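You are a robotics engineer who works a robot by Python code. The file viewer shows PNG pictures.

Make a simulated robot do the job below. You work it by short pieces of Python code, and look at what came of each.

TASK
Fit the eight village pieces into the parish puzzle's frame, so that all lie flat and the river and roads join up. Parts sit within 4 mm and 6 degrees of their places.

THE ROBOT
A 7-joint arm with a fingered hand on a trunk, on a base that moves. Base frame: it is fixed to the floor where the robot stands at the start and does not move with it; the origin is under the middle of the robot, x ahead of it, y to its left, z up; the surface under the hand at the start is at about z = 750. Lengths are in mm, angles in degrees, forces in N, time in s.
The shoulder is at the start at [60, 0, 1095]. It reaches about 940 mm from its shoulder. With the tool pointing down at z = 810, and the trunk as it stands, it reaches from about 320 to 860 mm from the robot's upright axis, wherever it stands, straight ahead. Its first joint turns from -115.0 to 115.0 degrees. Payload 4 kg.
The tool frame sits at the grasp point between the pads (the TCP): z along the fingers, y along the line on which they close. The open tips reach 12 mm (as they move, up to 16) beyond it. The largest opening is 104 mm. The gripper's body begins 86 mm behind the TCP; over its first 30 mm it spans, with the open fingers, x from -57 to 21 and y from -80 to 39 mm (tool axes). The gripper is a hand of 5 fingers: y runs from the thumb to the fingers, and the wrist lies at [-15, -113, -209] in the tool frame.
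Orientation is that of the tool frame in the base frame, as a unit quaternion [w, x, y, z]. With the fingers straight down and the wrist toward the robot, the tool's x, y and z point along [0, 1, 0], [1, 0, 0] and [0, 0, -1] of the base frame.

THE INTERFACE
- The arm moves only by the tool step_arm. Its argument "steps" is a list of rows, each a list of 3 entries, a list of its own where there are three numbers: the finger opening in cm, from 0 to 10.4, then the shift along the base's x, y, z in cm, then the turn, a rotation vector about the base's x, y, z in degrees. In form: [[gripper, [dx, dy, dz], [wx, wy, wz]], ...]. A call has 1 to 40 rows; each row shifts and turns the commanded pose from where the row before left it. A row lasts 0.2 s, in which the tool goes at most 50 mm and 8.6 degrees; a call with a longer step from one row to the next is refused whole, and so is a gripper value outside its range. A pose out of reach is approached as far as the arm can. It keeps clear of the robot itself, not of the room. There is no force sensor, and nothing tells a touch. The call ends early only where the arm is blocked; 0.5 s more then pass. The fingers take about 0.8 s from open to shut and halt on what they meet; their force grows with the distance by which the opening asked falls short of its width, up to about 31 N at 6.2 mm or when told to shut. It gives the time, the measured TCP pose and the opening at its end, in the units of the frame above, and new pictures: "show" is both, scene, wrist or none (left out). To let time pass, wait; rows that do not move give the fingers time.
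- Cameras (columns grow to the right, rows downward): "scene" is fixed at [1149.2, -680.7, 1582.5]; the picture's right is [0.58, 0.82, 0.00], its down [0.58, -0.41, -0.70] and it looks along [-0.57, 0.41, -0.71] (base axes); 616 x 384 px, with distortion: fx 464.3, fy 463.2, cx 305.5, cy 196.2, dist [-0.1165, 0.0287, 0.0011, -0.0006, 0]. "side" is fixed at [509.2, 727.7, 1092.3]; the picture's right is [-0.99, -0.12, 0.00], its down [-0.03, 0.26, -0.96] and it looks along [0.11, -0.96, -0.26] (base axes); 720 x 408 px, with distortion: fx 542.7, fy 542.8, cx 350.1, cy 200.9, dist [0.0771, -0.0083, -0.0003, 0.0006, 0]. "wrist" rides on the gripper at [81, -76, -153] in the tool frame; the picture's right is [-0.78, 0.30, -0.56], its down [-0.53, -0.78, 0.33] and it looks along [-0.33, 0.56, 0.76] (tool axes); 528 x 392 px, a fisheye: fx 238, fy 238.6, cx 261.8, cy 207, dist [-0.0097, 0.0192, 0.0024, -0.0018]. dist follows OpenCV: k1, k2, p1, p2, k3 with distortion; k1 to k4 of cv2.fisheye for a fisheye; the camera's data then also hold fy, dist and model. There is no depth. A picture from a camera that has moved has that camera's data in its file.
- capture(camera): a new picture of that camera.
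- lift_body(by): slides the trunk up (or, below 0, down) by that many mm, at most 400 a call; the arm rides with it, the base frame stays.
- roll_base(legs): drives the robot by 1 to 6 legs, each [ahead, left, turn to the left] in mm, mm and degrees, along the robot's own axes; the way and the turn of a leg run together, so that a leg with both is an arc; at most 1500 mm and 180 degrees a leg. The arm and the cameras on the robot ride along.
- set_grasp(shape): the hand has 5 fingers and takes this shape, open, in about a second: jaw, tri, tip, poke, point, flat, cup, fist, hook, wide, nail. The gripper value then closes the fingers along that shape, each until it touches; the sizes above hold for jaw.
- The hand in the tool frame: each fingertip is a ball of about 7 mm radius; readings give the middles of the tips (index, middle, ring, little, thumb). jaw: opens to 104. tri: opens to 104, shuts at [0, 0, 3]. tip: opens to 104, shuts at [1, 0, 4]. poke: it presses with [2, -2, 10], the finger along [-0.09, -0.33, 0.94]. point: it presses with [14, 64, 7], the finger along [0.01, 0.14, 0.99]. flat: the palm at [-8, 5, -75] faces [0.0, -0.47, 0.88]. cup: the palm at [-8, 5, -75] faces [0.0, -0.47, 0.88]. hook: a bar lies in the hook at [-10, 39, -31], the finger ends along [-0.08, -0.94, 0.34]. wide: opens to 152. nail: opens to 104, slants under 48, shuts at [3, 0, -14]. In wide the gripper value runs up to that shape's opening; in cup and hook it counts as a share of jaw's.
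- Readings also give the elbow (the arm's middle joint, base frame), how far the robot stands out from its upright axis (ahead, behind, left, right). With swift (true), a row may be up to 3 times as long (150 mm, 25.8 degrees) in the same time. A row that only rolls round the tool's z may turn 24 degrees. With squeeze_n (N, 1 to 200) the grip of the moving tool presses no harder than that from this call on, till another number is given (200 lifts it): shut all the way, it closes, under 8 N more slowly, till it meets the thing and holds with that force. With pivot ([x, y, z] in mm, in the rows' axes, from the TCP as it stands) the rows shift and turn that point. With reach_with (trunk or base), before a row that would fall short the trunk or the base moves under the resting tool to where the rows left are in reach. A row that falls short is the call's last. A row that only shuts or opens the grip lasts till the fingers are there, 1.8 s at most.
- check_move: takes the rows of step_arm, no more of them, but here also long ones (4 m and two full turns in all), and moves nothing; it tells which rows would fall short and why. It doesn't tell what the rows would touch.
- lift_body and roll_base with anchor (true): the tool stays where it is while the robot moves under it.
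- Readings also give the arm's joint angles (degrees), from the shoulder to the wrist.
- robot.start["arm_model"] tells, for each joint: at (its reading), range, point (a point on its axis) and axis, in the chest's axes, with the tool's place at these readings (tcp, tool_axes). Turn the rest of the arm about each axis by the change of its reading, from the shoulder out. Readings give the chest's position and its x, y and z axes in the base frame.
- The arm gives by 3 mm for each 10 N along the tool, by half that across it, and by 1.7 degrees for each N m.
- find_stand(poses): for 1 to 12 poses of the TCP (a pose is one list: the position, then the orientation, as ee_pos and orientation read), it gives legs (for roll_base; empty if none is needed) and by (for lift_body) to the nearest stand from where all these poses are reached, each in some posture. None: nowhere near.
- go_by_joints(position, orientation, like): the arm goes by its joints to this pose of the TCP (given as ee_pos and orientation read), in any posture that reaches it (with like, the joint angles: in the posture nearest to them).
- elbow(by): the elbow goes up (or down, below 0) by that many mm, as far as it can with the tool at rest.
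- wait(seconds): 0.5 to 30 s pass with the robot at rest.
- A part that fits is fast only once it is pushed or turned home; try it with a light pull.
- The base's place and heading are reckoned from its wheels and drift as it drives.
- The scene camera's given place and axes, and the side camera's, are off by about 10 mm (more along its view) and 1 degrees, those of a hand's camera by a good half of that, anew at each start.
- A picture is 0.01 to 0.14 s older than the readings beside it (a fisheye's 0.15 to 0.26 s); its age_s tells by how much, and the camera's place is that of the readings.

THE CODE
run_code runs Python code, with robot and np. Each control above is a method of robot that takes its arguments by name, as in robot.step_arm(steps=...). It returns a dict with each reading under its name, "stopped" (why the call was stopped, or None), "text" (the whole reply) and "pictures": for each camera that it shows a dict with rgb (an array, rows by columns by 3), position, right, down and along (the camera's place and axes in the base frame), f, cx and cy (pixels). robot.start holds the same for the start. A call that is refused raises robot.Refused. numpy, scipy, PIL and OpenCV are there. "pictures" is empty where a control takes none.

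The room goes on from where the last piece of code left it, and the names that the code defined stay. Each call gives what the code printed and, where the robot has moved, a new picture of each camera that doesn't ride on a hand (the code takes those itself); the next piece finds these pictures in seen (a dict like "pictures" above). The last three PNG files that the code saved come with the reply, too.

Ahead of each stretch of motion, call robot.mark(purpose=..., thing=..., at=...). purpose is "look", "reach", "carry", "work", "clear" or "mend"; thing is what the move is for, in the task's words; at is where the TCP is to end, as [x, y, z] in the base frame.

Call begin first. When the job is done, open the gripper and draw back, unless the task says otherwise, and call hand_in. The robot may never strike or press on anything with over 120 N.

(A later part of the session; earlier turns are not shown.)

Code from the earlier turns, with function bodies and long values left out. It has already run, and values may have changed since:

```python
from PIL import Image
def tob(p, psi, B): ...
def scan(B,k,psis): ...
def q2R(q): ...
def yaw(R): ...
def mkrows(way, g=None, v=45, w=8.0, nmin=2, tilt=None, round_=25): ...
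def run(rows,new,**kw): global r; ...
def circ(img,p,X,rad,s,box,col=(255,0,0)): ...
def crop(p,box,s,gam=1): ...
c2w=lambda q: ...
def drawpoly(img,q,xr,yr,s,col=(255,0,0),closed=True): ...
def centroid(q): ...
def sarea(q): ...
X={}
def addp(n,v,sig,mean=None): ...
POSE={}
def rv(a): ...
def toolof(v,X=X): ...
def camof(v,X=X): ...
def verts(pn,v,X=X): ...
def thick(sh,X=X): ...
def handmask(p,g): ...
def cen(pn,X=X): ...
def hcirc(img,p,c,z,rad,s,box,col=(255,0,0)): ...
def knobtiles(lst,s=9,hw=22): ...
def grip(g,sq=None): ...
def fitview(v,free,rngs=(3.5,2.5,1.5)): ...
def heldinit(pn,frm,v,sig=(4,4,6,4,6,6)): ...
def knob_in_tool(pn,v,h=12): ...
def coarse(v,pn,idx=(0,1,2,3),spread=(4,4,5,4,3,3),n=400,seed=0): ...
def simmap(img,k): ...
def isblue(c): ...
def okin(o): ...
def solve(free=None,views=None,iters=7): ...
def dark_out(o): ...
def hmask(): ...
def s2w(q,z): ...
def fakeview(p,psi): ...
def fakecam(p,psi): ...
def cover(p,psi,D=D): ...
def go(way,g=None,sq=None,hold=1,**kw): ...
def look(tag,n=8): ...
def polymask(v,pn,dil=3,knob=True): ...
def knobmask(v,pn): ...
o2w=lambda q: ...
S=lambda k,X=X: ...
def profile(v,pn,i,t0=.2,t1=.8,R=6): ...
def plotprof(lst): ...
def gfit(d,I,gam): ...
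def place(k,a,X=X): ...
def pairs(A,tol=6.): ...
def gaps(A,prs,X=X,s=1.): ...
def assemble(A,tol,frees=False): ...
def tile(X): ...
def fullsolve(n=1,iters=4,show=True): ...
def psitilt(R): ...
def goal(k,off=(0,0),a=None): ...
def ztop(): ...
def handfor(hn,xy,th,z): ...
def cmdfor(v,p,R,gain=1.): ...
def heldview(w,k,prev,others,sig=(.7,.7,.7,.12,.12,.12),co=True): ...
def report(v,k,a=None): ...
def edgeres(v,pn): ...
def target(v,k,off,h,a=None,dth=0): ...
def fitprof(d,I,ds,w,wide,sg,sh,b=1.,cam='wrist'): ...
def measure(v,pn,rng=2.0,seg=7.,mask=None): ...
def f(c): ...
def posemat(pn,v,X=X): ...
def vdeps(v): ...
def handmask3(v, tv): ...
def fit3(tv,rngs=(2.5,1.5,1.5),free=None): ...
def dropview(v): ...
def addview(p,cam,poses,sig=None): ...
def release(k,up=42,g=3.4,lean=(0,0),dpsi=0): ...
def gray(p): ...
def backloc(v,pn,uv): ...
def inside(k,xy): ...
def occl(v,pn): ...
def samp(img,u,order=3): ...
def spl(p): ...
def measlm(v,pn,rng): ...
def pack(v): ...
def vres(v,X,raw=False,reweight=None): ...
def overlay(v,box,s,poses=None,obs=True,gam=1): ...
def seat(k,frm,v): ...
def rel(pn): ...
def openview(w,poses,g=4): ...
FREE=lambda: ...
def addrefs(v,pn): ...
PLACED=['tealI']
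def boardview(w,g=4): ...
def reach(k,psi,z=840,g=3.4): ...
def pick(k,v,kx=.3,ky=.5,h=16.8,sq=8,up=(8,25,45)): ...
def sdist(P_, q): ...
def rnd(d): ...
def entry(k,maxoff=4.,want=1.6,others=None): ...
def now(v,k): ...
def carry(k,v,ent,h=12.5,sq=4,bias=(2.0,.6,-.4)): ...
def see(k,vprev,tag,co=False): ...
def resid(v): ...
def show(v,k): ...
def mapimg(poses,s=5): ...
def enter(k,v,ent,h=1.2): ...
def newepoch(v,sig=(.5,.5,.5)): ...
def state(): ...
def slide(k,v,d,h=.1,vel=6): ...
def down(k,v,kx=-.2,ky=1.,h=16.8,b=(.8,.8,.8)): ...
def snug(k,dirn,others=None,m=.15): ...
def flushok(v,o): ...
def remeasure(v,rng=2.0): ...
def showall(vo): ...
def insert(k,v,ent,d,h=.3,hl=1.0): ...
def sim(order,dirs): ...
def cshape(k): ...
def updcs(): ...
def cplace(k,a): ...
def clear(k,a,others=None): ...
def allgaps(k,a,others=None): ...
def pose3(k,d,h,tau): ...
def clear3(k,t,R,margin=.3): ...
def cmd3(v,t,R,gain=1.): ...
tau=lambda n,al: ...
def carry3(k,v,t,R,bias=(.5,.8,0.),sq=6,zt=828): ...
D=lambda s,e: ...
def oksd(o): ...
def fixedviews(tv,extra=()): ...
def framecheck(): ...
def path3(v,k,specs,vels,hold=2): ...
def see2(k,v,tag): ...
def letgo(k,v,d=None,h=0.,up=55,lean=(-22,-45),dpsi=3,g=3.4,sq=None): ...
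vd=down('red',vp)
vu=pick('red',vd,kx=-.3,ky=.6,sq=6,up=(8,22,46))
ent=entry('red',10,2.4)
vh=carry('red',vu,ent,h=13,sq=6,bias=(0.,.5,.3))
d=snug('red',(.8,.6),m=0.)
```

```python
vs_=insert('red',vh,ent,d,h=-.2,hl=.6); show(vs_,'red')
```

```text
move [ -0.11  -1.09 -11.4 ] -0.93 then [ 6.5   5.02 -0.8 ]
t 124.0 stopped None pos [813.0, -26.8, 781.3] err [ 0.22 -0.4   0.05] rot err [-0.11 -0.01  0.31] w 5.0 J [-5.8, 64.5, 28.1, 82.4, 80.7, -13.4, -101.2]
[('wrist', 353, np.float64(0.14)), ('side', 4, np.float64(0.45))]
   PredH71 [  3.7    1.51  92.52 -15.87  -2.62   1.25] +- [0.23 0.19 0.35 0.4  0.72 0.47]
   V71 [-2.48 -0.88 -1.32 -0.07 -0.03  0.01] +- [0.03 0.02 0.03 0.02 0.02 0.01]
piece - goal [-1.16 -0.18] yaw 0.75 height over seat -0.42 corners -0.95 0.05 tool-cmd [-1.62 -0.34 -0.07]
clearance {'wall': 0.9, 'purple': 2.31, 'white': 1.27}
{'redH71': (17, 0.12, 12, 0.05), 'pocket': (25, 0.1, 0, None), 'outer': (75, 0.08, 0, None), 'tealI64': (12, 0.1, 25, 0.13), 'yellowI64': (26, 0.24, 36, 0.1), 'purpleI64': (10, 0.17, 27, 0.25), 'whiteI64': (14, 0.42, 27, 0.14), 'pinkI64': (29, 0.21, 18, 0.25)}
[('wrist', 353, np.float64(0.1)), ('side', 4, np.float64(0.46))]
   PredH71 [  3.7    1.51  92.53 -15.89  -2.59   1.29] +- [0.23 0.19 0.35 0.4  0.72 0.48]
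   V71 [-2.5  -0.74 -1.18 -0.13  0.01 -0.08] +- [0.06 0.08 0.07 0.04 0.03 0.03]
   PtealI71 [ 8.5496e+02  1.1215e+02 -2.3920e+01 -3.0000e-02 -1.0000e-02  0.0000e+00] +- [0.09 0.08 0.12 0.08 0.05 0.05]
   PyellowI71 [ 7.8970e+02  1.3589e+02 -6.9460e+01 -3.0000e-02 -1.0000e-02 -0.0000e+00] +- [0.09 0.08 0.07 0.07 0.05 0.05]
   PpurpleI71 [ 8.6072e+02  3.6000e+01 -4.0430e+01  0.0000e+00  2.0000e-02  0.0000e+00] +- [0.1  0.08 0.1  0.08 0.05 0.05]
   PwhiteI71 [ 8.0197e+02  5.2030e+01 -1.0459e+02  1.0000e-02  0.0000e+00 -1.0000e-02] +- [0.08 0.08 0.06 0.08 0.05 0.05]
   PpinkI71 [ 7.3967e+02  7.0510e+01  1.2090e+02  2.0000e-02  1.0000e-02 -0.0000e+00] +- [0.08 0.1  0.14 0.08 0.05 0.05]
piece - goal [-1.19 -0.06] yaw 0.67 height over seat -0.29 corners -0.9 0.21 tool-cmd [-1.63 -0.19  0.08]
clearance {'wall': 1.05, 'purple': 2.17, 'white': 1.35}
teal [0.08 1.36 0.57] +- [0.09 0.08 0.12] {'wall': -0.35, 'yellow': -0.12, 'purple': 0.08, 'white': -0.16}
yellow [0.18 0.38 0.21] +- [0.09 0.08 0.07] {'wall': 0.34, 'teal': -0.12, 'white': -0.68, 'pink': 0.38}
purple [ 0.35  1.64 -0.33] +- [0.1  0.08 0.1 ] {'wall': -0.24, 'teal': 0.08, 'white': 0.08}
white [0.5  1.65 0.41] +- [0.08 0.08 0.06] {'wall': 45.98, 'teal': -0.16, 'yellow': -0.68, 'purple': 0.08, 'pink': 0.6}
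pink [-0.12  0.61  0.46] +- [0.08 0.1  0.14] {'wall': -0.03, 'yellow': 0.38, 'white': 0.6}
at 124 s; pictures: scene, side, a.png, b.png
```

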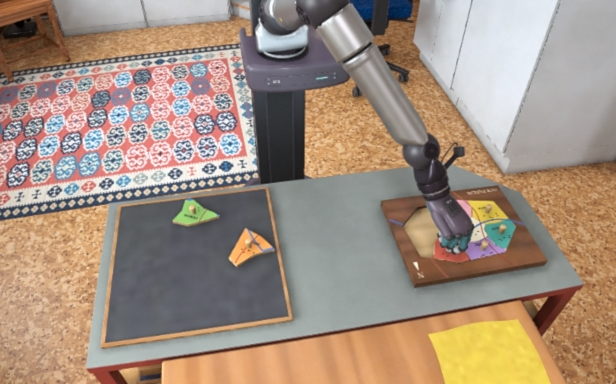

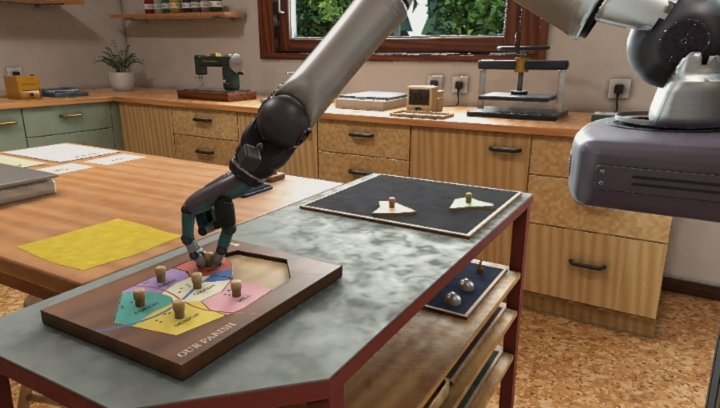

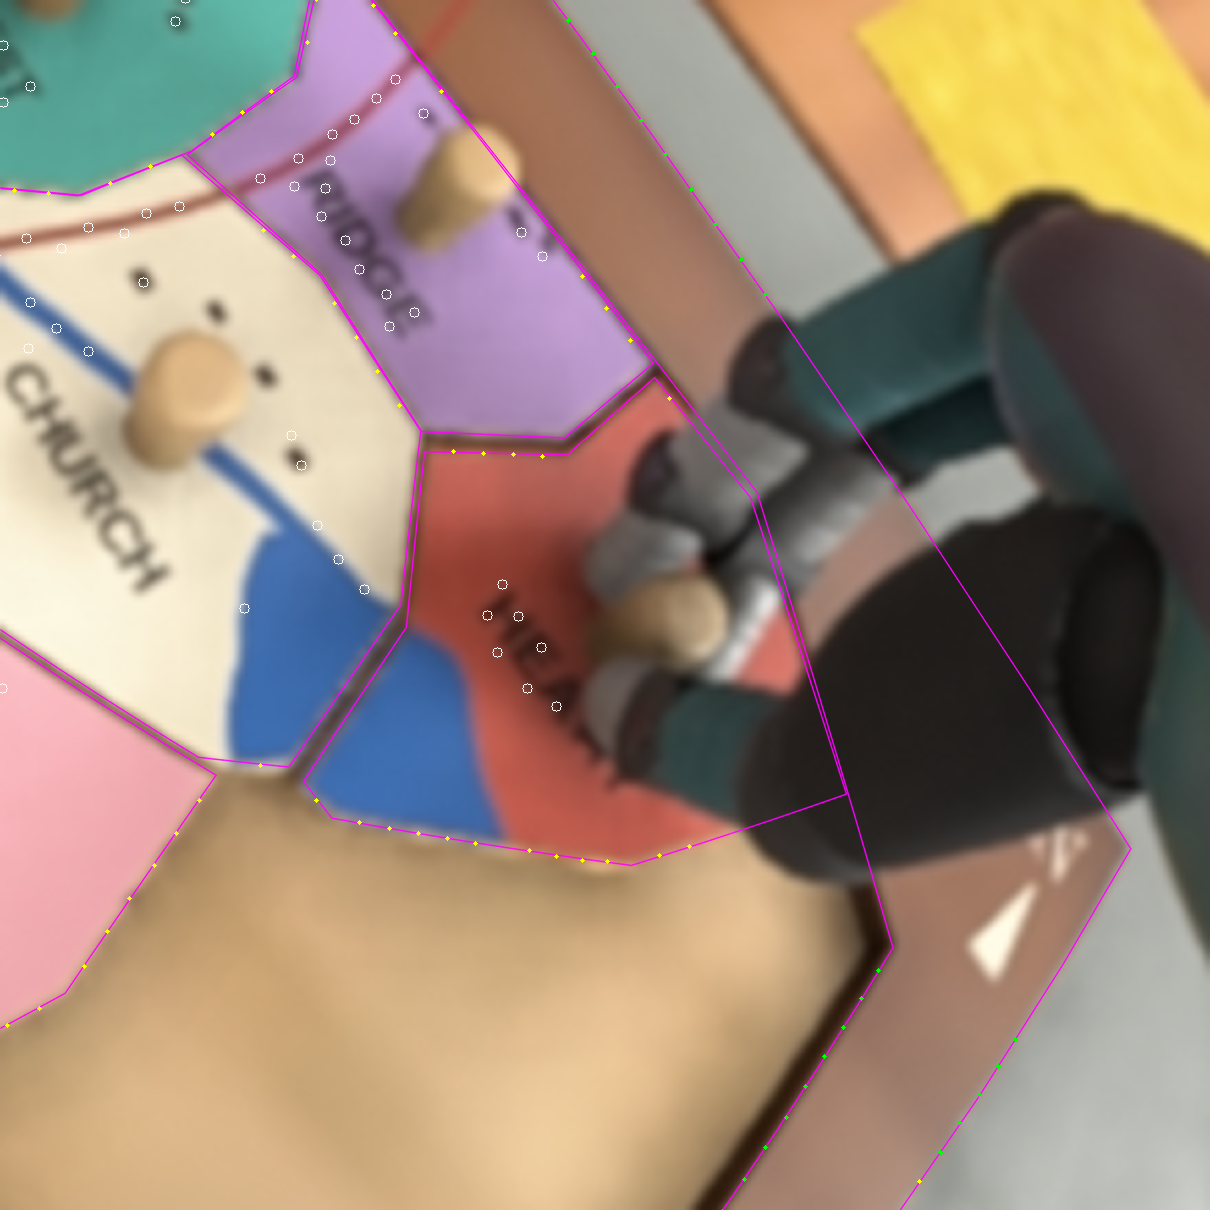

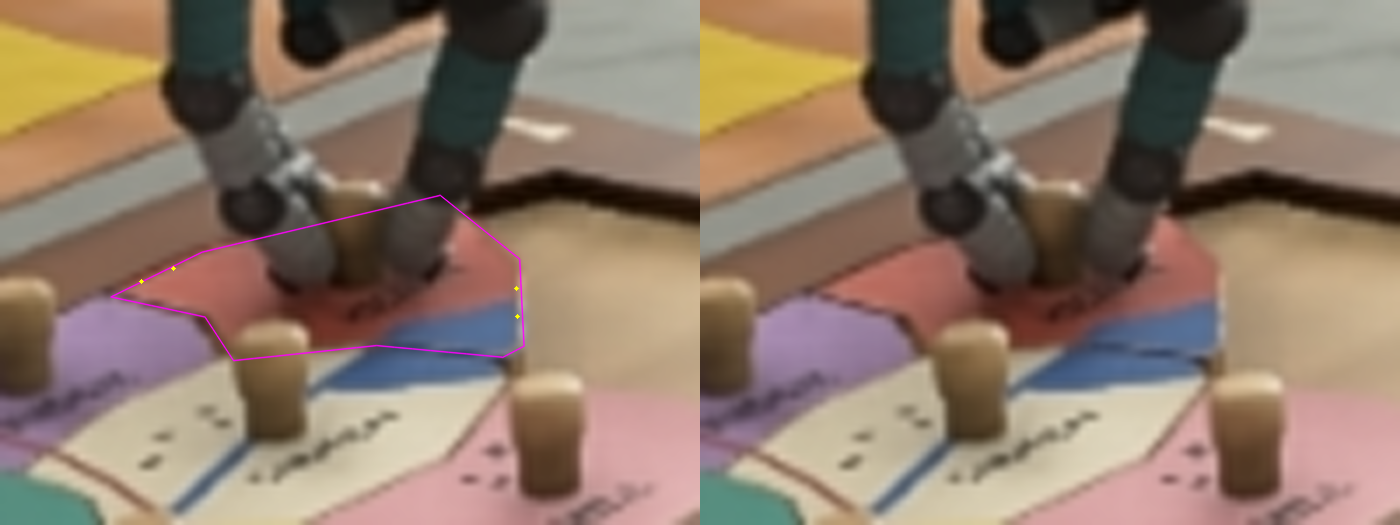

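```python
vo=letgo('red',vs_,(0.7,2.1,0.1),h=0,lean=(-28,-38),dpsi=8,sq=3); showall(vo)
```

```text
move [1.7  2.05 0.23] -0.57
t 125.2 stopped None pos [815.0, -23.5, 783.1] err [0.52 0.85 1.62] rot err [-0.2   0.22  0.39] w 5.7 J [-6.3, 64.5, 28.1, 82.1, 82.0, -13.9, -101.8]
t 127.7 stopped None pos [787.9, -61.9, 838.4] err [1.42 0.45 1.92] rot err [-0.16 -0.01  0.02] w 34.2 J [5.8, 58.2, 37.6, 88.9, 100.1, -15.1, -133.4]
[('wrist', 377, np.float64(0.09)), ('side', 27, np.float64(0.26))]
   V73 [-1.04  0.61 -0.43 -0.11 -0.07 -0.14] +- [0.07 0.09 0.1  0.03 0.03 0.02]
   PtealI73 [854.93 112.   -23.99   0.     0.    -0.  ] +- [0.11 0.09 0.2  0.08 0.05 0.05]
   PyellowI73 [ 7.8960e+02  1.3573e+02 -6.9390e+01  0.0000e+00 -1.0000e-02 -2.0000e-02] +- [0.08 0.08 0.09 0.08 0.05 0.05]
   PpurpleI73 [860.92  36.4  -39.83   0.     0.     0.  ] +- [0.13 0.08 0.19 0.08 0.05 0.05]
   PwhiteI73 [ 8.0188e+02  5.1850e+01 -1.0462e+02  2.0000e-02  1.0000e-02 -1.0000e-02] +- [0.08 0.07 0.07 0.08 0.05 0.05]
   PpinkI73 [ 7.3953e+02  7.0280e+01  1.2088e+02  3.0000e-02  1.0000e-02 -0.0000e+00] +- [0.07 0.08 0.13 0.08 0.05 0.05]
   PredI73 [ 8.1703e+02 -2.2020e+01  9.5690e+01  2.0000e-02 -0.0000e+00  1.0000e-02] +- [0.09 0.07 0.15 0.08 0.05 0.05]
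{'pocket': (27, 0.2, 0, None), 'outer': (98, 0.05, 0, None), 'tealI73': (10, 0.06, 17, 0.08), 'yellowI73': (18, 0.1, 41, 0.06), 'purpleI73': (7, 0.29, 16, 0.07), 'whiteI73': (15, 0.2, 35, 0.08), 'pinkI73': (21, 0.39, 19, 0.07), 'redI73': (26, 0.42, 27, 0.07)}
teal [0.06 1.21 0.5 ] +- [0.11 0.09 0.2 ] {'wall': -0.21, 'yellow': -0.03, 'purple': -0.25, 'white': -0.08}
yellow [0.07 0.22 0.28] +- [0.08 0.08 0.09] {'wall': 0.45, 'teal': -0.03, 'white': -0.68, 'pink': 0.4}
purple [0.55 2.05 0.27] +- [0.13 0.08 0.19] {'wall': -0.33, 'teal': -0.25, 'white': 0.38, 'red': -0.04}
white [0.41 1.46 0.38] +- [0.08 0.07 0.07] {'wall': 45.99, 'teal': -0.08, 'yellow': -0.68, 'purple': 0.38, 'pink': 0.63, 'red': -0.11}
pink [-0.27  0.38  0.44] +- [0.07 0.08 0.13] {'wall': 0.0, 'yellow': 0.4, 'white': 0.63}
red [0.93 2.22 0.69] +- [0.09 0.07 0.15] {'wall': 0.77, 'purple': -0.04, 'white': -0.11}
at 128 s; pictures: scene, side, a.png, b.png
```

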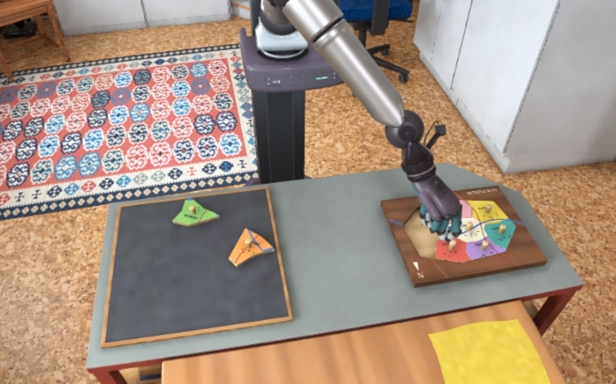

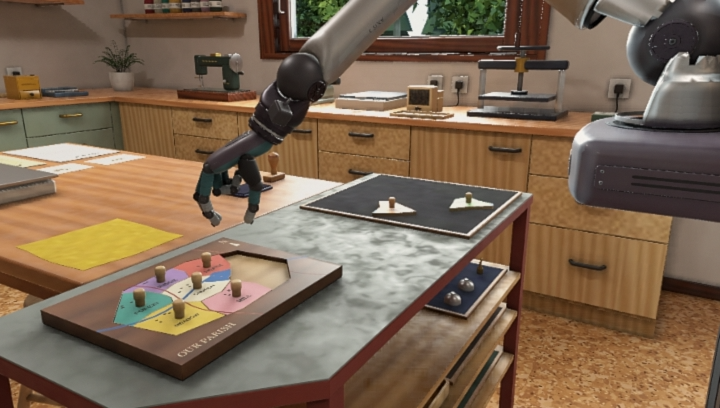

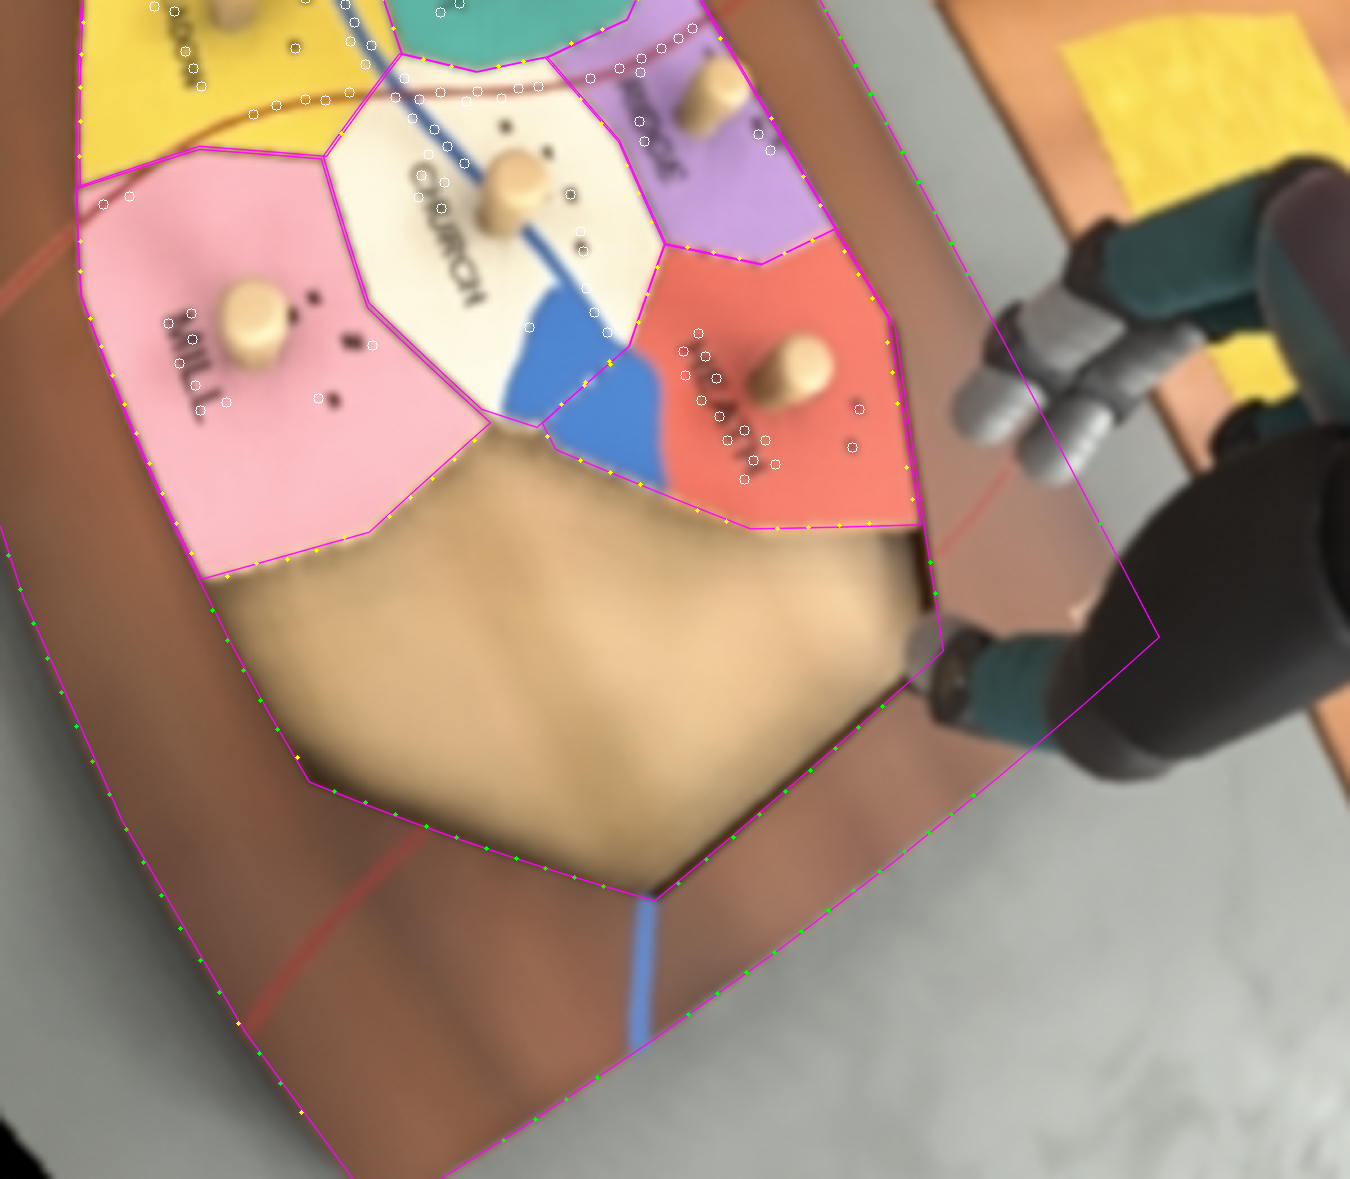

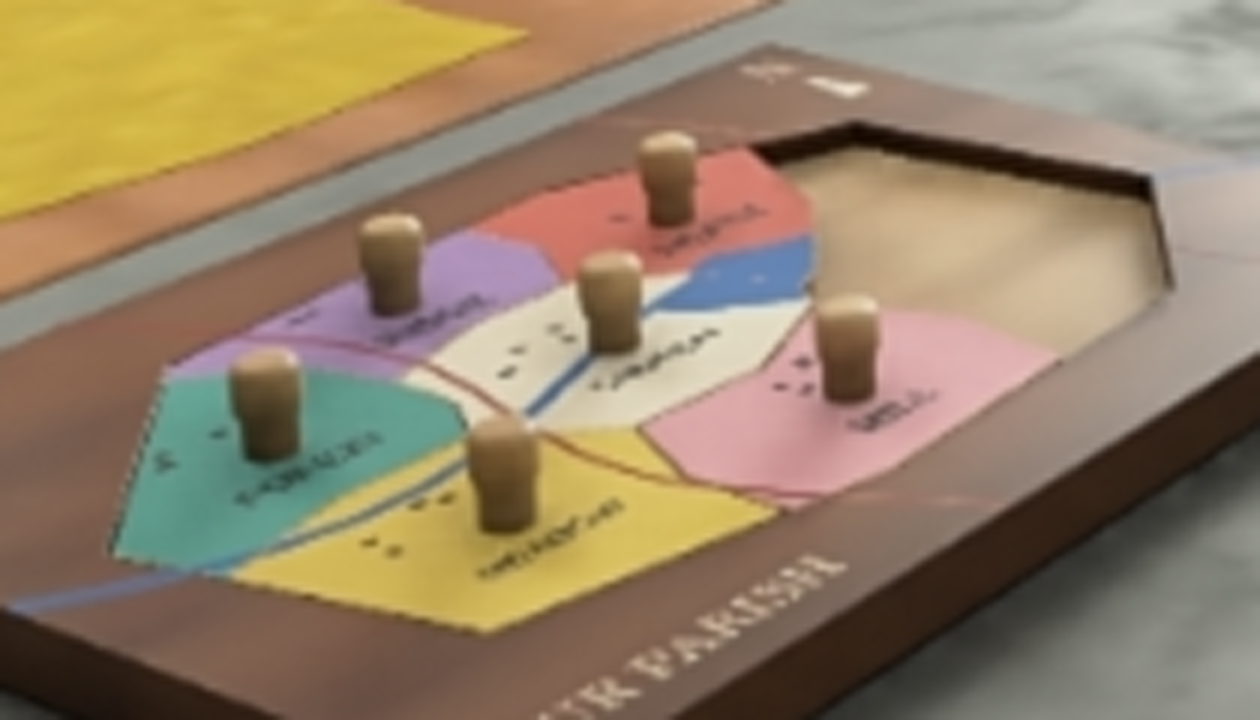

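```python
framecheck()
import PIL.ImageDraw as ID
def plot(extra={},s=6,c=None):
    P=S('pocket'); c=P.mean(0) if c is None else np.array(c); im=Image.new('RGB',(1400,1400),'white'); dr=ID.Draw(im)
    T=lambda q:[(700+(p[0]-c[0])*s,700-(p[1]-c[1])*s) for p in q]
    dr.polygon(T(P),outline='black')
    for i,p in enumerate(T(P)): dr.text(p,'%d %s'%(i,P[i].round(0)),fill='black')
    for pn in PLACED: dr.polygon(T(cplace(POSE[pn][0],rel(pn))),outline='gray')
    for k,a in extra.items():
        q=cplace(k,a); dr.polygon(T(q),outline=k)
        for i,p in enumerate(T(q)): dr.text((p[0]+(8 if k=='orange' else -16),p[1]-12),str(i),fill=k)
        dr.text(T([a[:2]])[0],k,fill=k)
    im.save('a.png')
plot({k:X['A'+k] for k in ['green','orange']})
for k in ['green','orange']:
    print(k,goal(k),cplace(k,X['A'+k]).round(1).tolist()); e=entry(k,8,3)
print(X['Ppocket'])
```

```text
side {0: (26, -0.03), 1: (16, 0.16), 2: (27, 0.0), 3: (21, -0.06)}
scene {0: (11, -0.18), 1: (12, -0.07), 2: (19, -0.08), 3: (11, -0.08)}
frame shift [0.03 0.08 0.01] [0.04 0.04 0.02]
green (array([718.5138987 ,  -4.49194224]), np.float64(-149.86530559892793)) [[-56.9, -67.3], [-21.7, -35.4], [-19.3, -30.0], [-24.2, -19.2], [-61.7, -14.4], [-92.2, 5.2], [-107.8, -34.8], [-85.4, -106.3], [-83.2, -107.0]]
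entry [-0.07  0.    0.46] {'wall': 0.71, 'white': 1.75, 'pink': 0.77, 'red': 0.71} nominal {'wall': 0.83, 'white': 1.67, 'pink': 0.73, 'red': 0.38}
orange (array([761.75559928, -54.77974245]), np.float64(34.84127138551988)) [[-56.3, -67.7], [-82.6, -107.2], [4.0, -135.8], [25.4, -116.4], [-5.3, -80.4], [-20.6, -35.1]]
entry [-1.66  2.32  0.13] {'wall': 2.36, 'white': 7.32, 'red': 2.38} nominal {'wall': 0.79, 'red': 1.48}
[7.89114408e+02 3.88509655e+01 1.25862794e-01]
at 128 s; pictures: a.png
```

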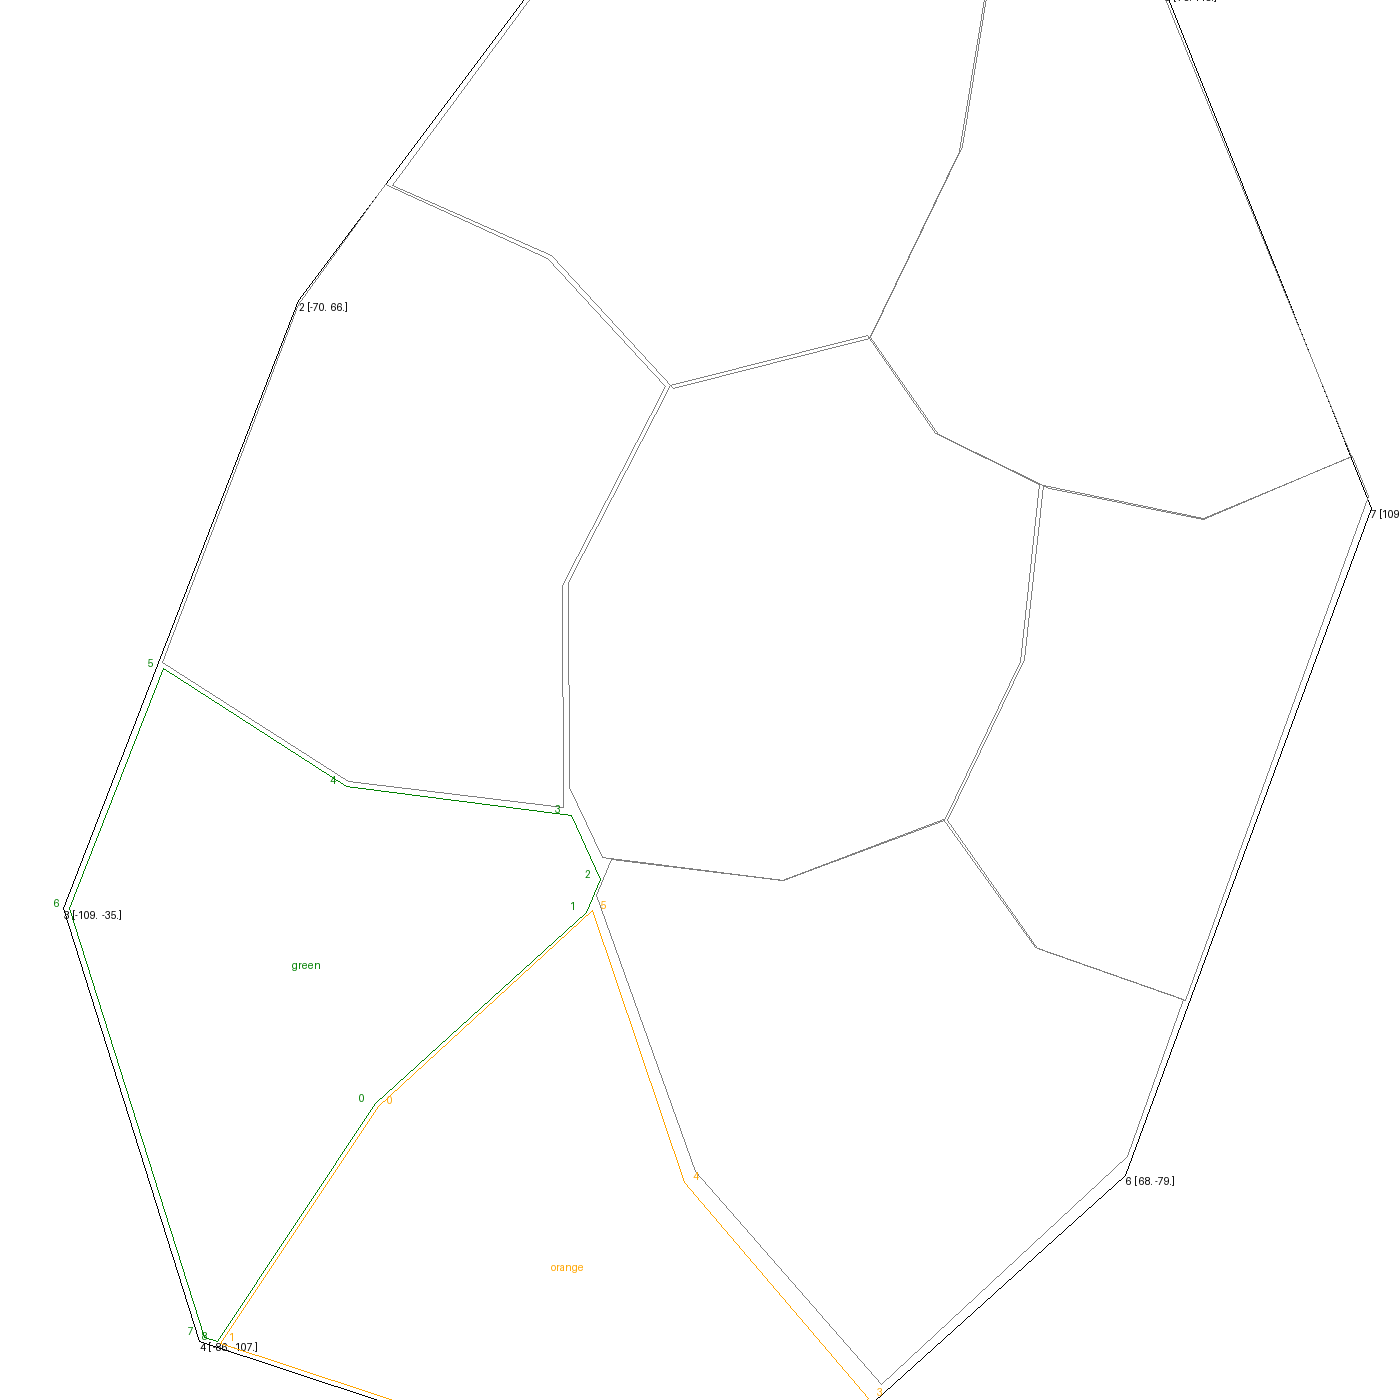

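```python
vp=reach('orange',-12); resid(vp); print(vp['poses'])
Image.fromarray(overlay(vp,(130,130,370,370),5)).save('a.png')
```

```text
t 131.1 stopped None pos [556.2, -393.4, 838.4] err [ 1.69  0.59 -1.6 ] rot err [0.   0.   0.14] w 34.2 J [49.6, 46.8, 27.9, 106.8, 64.3, 6.8, -109.2]
orange_pre n 30 med 0.06
   V75 [-0.68 -0.27  1.23 -0.    0.12 -0.13] +- [0.18 0.14 0.19 0.11 0.11 0.06]
{'orange0': (25, 0.05), 'green0': (5, 0.15)}
knob in tool [-1.17  0.   65.94]
{'orange0': (25, 0.05, 0, None), 'green0': (5, 0.15, 0, None)}
['orange0', 'green0']
at 131 s; pictures: scene, side, a.png
```

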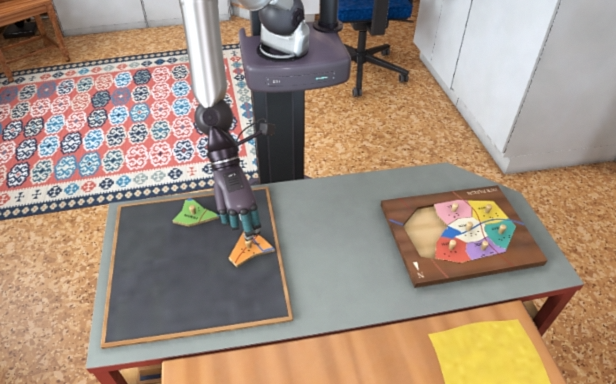

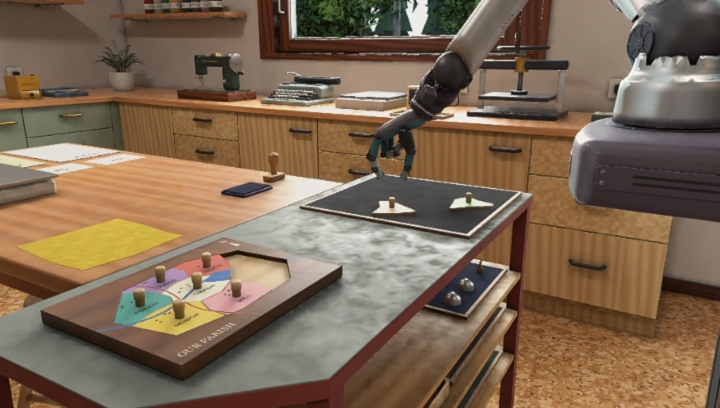

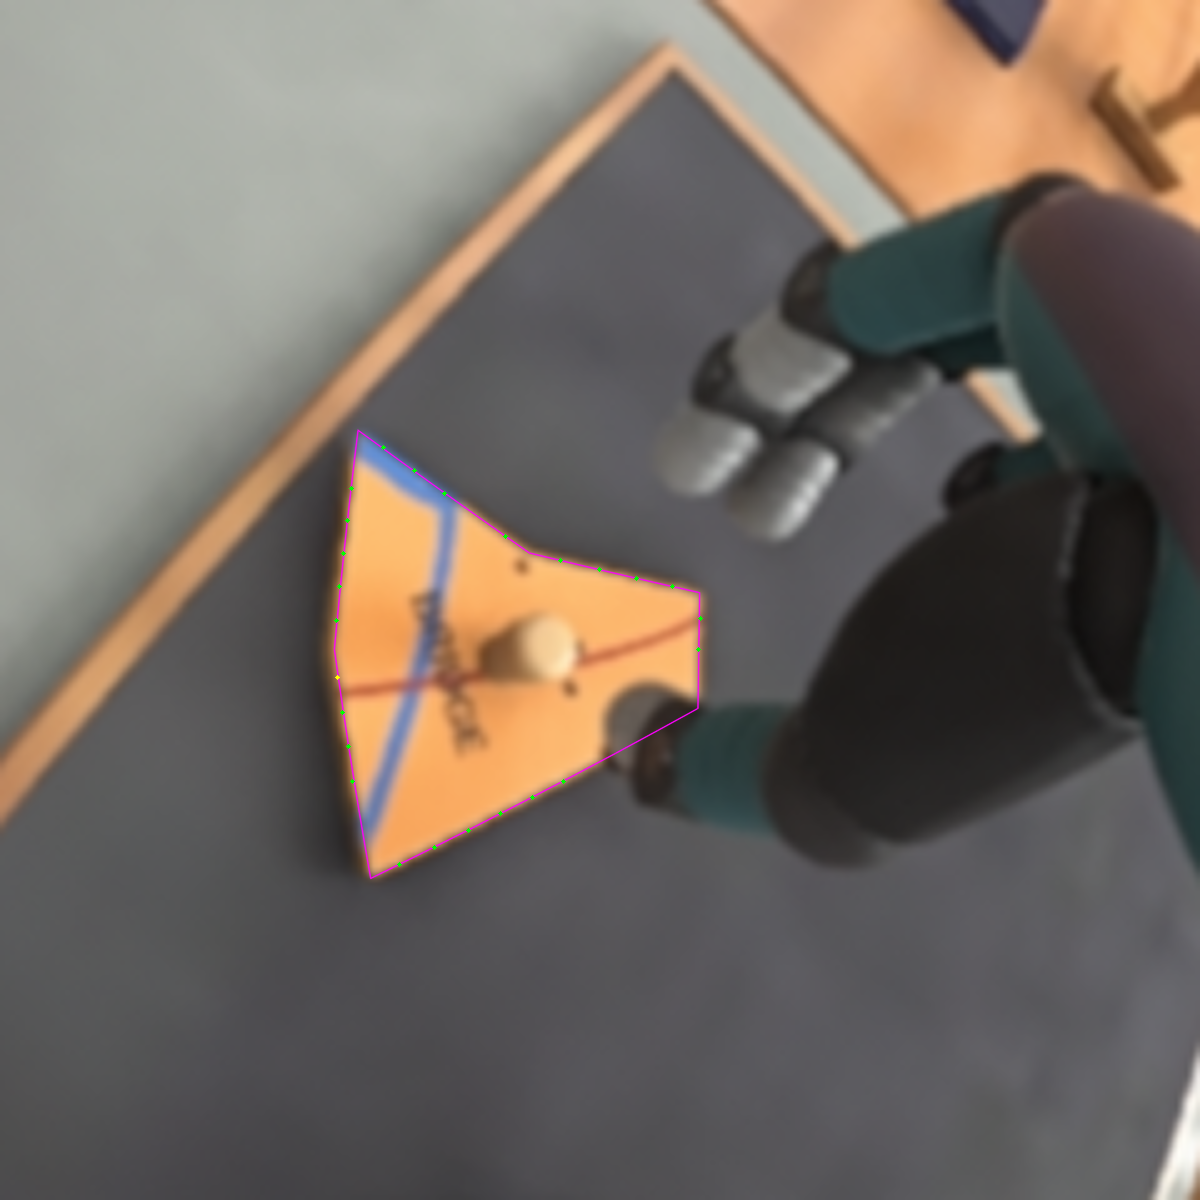

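```python
addrefs(vp,'orange0'); fullsolve(1); updcs()
vd=down('orange',vp); resid(vd)
Image.fromarray(overlay(vd,(130,130,370,370),5)).save('a.png')
```

```text
zb [762.71] [0.28]
zf [765.51] [0.28]
gap [0.56 0.82] [0.12 0.12]
Cwrist [ 6.91 -8.35 -1.53  0.04  0.13  0.22] [0.15 0.15 0.25 0.03 0.02 0.03]
Ppocket [7.8907e+02 3.8850e+01 1.5000e-01] [0.91 0.91 0.37]
t 132.5 stopped None pos [553.2, -394.9, 779.0] err [0.79 0.53 1.  ] rot err [0.   0.   0.14] w 34.2 J [59.9, 62.3, 40.6, 104.7, 57.8, -5.4, -116.0]
orange_down n 51 med 0.087
   V76 [-0.6   2.08  1.43  0.05  0.03 -0.05] +- [0.08 0.1  0.21 0.11 0.1  0.05]
{'orange0': (51, 0.09)}
knob in tool [-0.35  1.68  4.5 ]
{'orange0': (20, 0.14, 31, 0.07)}
at 133 s; pictures: scene, side, a.png
```

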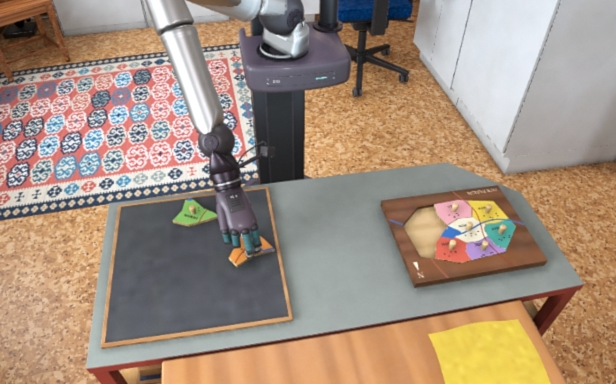

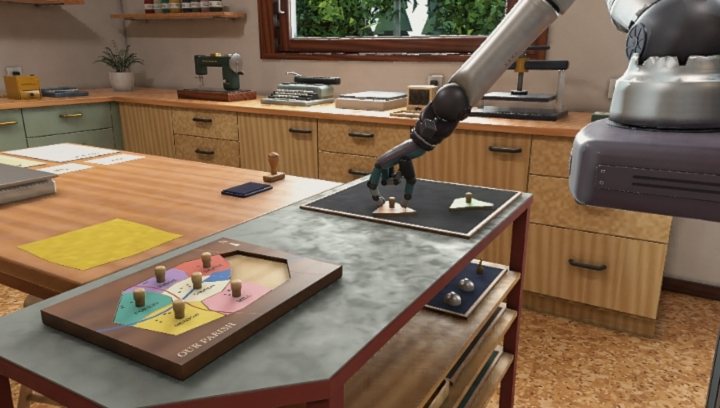

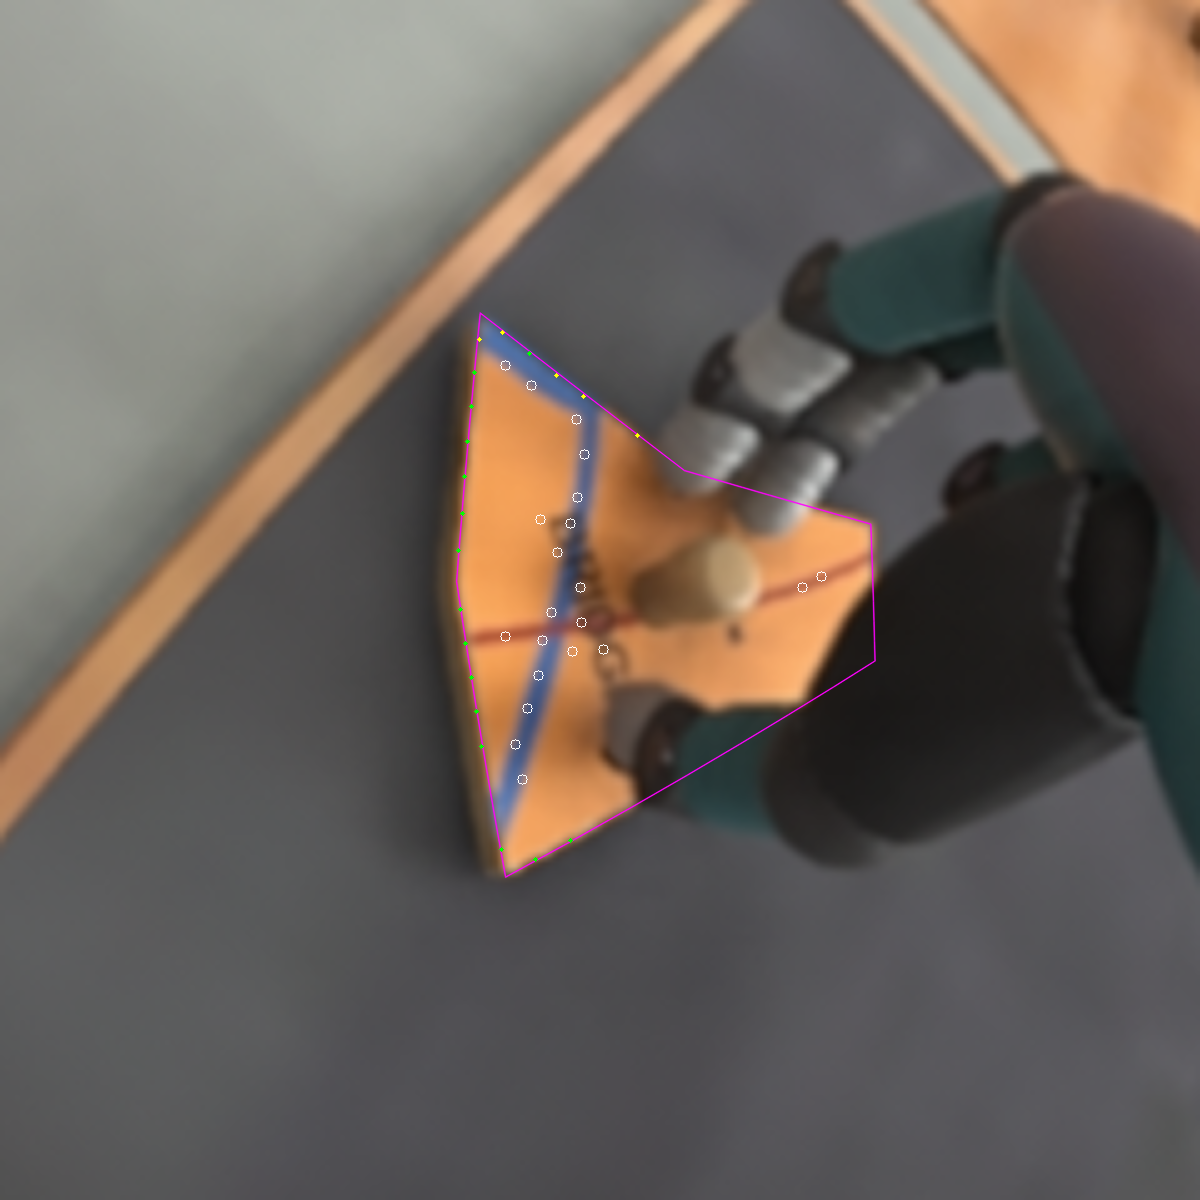

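```python
vu=pick('orange',vd,kx=-.3,ky=.6,sq=6,up=(15,24,46)); resid(vu)
Image.fromarray(overlay(vu,(130,130,370,370),5)).save('a.png')
ent=entry('orange',6,3); d=snug('orange',(.9,-.4),m=0.)
```

```text
t 134.3 stopped None pos [554.1, -394.7, 777.8] err [ 0.63  1.   -0.51] rot err [0.   0.   0.14] w 5.9 J [59.6, 62.3, 40.4, 104.5, 57.9, -5.2, -115.9]
[ 1.06 -0.27  0.31] [[8.0, 4.7, 4.1], [-9.3, 12.5, 4.1], [-25.0, -7.0, -58.3], [-36.1, -7.9, -65.0], [0.8, -10.2, 1.7]]
t 135.6 stopped None pos [570.6, -370.4, 825.7] err [2.13 1.3  1.39] rot err [0.   0.   0.14] w 5.4 J [53.7, 52.1, 37.3, 108.1, 62.9, -2.3, -110.9]
[[7.9, 4.5, 3.8], [-8.3, 12.6, 2.6], [-25.1, -5.4, -65.1], [-37.3, -5.0, -69.9], [0.8, -10.2, 1.7]]
coarse orangeH77 [  0.8  -2.2  10.3 -16.    0.    0. ] -58.8
orange_up n 59 med 0.09
   PorangeH77 [  3.16  -4.68   8.55 -15.37  -0.44  -0.56] +- [0.09 0.09 0.09 0.18 0.31 0.2 ]
orange_up n 59 med 0.083
   V77 [0. 0. 0. 0. 0. 0.] +- [0.7  0.7  0.7  0.12 0.12 0.12]
{'orangeH77': (31, 0.09, 28, 0.08)}
entry [-1.56  2.28  0.19] {'wall': 2.3, 'white': 7.35, 'red': 2.31} nominal {'wall': 0.77, 'red': 1.42}
snug [1.93 0.43 0.58] {'wall': -0.0, 'red': 0.0}
at 136 s; pictures: scene, side, a.png
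```

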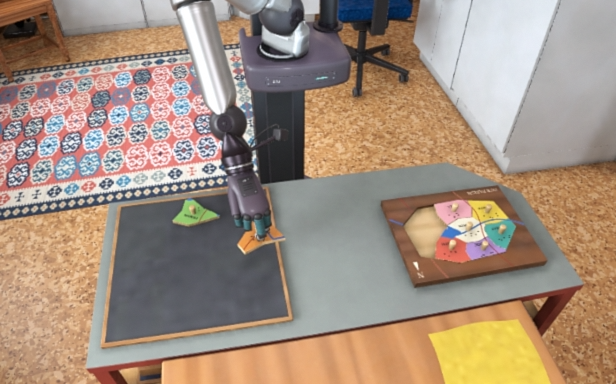

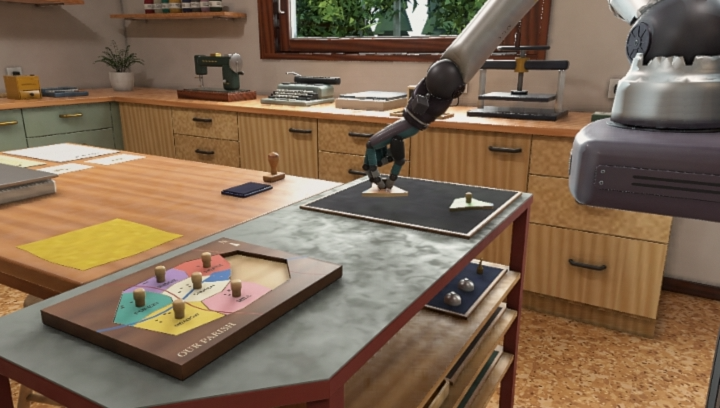

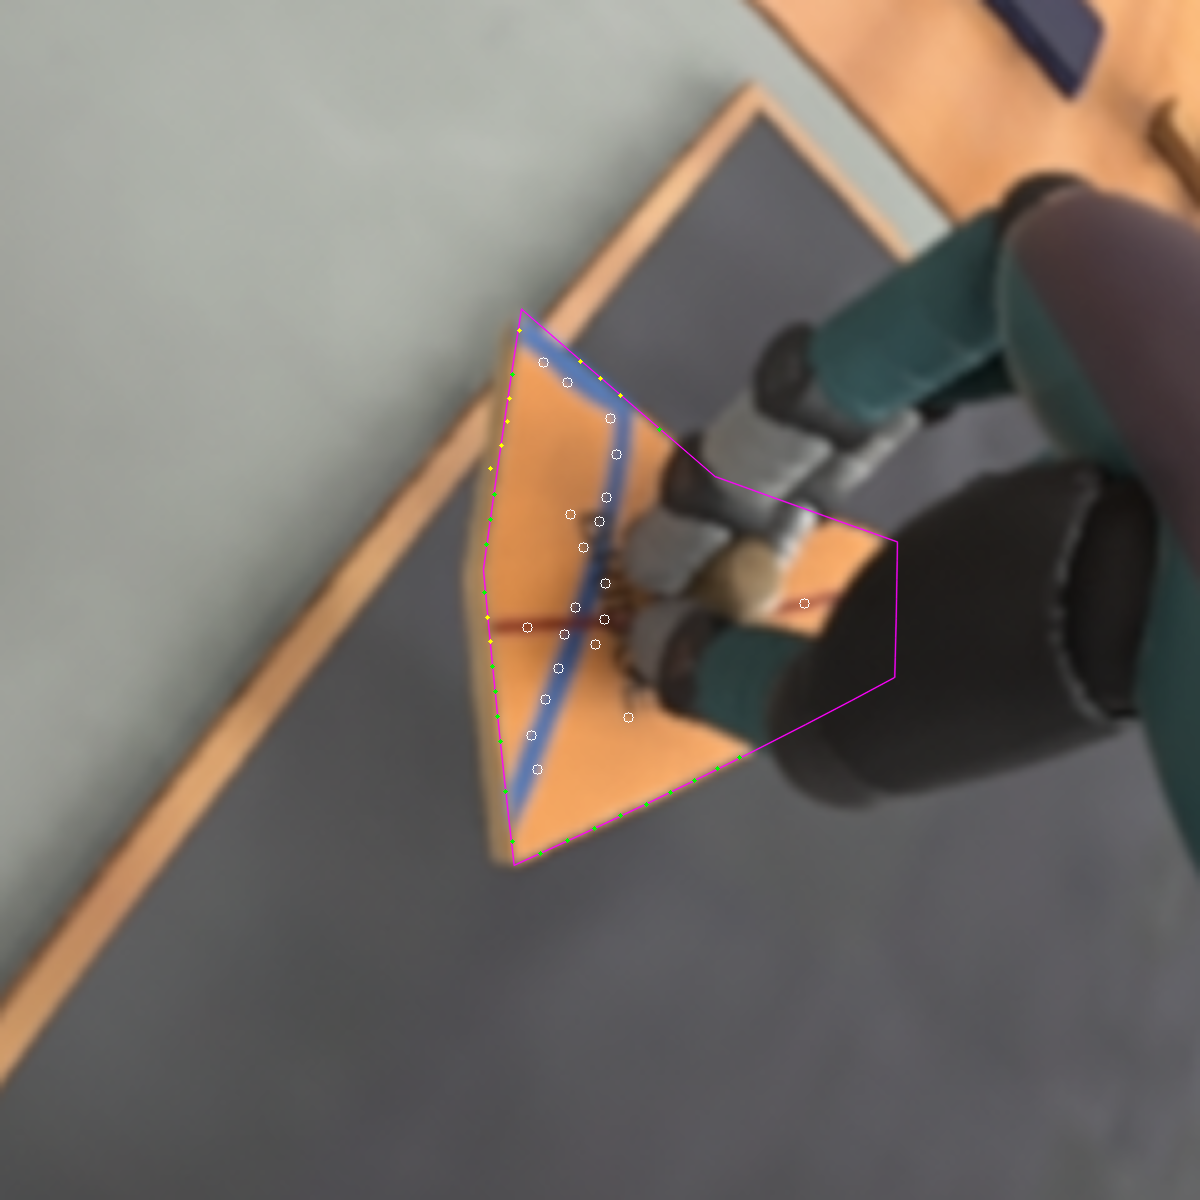

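```python
vh=carry('orange',vu,ent,h=13,sq=6,bias=(-.8,.3,0)); show(vh,'orange')
```

```text
to [756.1 -50.4 794.5] 26.8 [ 0.14  0.7  -0.  ]
t 139.2 stopped None pos [755.3, -49.8, 793.5] err [-0.77  0.57 -0.98] rot err [-0.27  0.18 -0.22] w 3.9 J [-6.8, 56.3, 14.9, 90.7, 63.9, 10.6, -99.4]
[[7.5, 2.8, 2.6], [-8.9, 10.6, 4.2], [-25.3, -3.9, -65.2], [-37.3, -5.0, -69.9], [0.4, -10.9, 3.5]]
coarse orangeH78 [  0.6  -2.7  10.2 -15.4  -0.4  -0.6] -40.3
[('wrist', 339, np.float64(0.1)), ('side', 9, np.float64(0.29))]
   PorangeH78 [  3.26  -4.86   8.2  -15.46  -0.13  -0.66] +- [0.12 0.11 0.1  0.25 0.31 0.22]
   V78 [-1.04 -2.4   0.09 -0.01  0.01 -0.  ] +- [0.04 0.03 0.05 0.02 0.02 0.01]
piece - goal [-3.31  1.88] yaw -0.46 height over seat 12.34 corners 12.1 12.55 tool-cmd [-2.66  0.11 -0.57]
clearance {'wall': 0.55, 'red': 3.49}
{'orangeH78': (27, 0.12, 30, 0.06), 'pocket': (17, 0.41, 0, None), 'outer': (106, 0.08, 0, None), 'tealI73': (7, 0.19, 0, None), 'yellowI73': (13, 0.04, 33, 0.1), 'purpleI73': (7, 0.34, 0, None), 'whiteI73': (12, 0.17, 33, 0.11), 'pinkI73': (13, 0.17, 19, 0.15), 'redI73': (9, 0.08, 13, 0.05)}
at 139 s; pictures: scene, side, a.png, b.png
```

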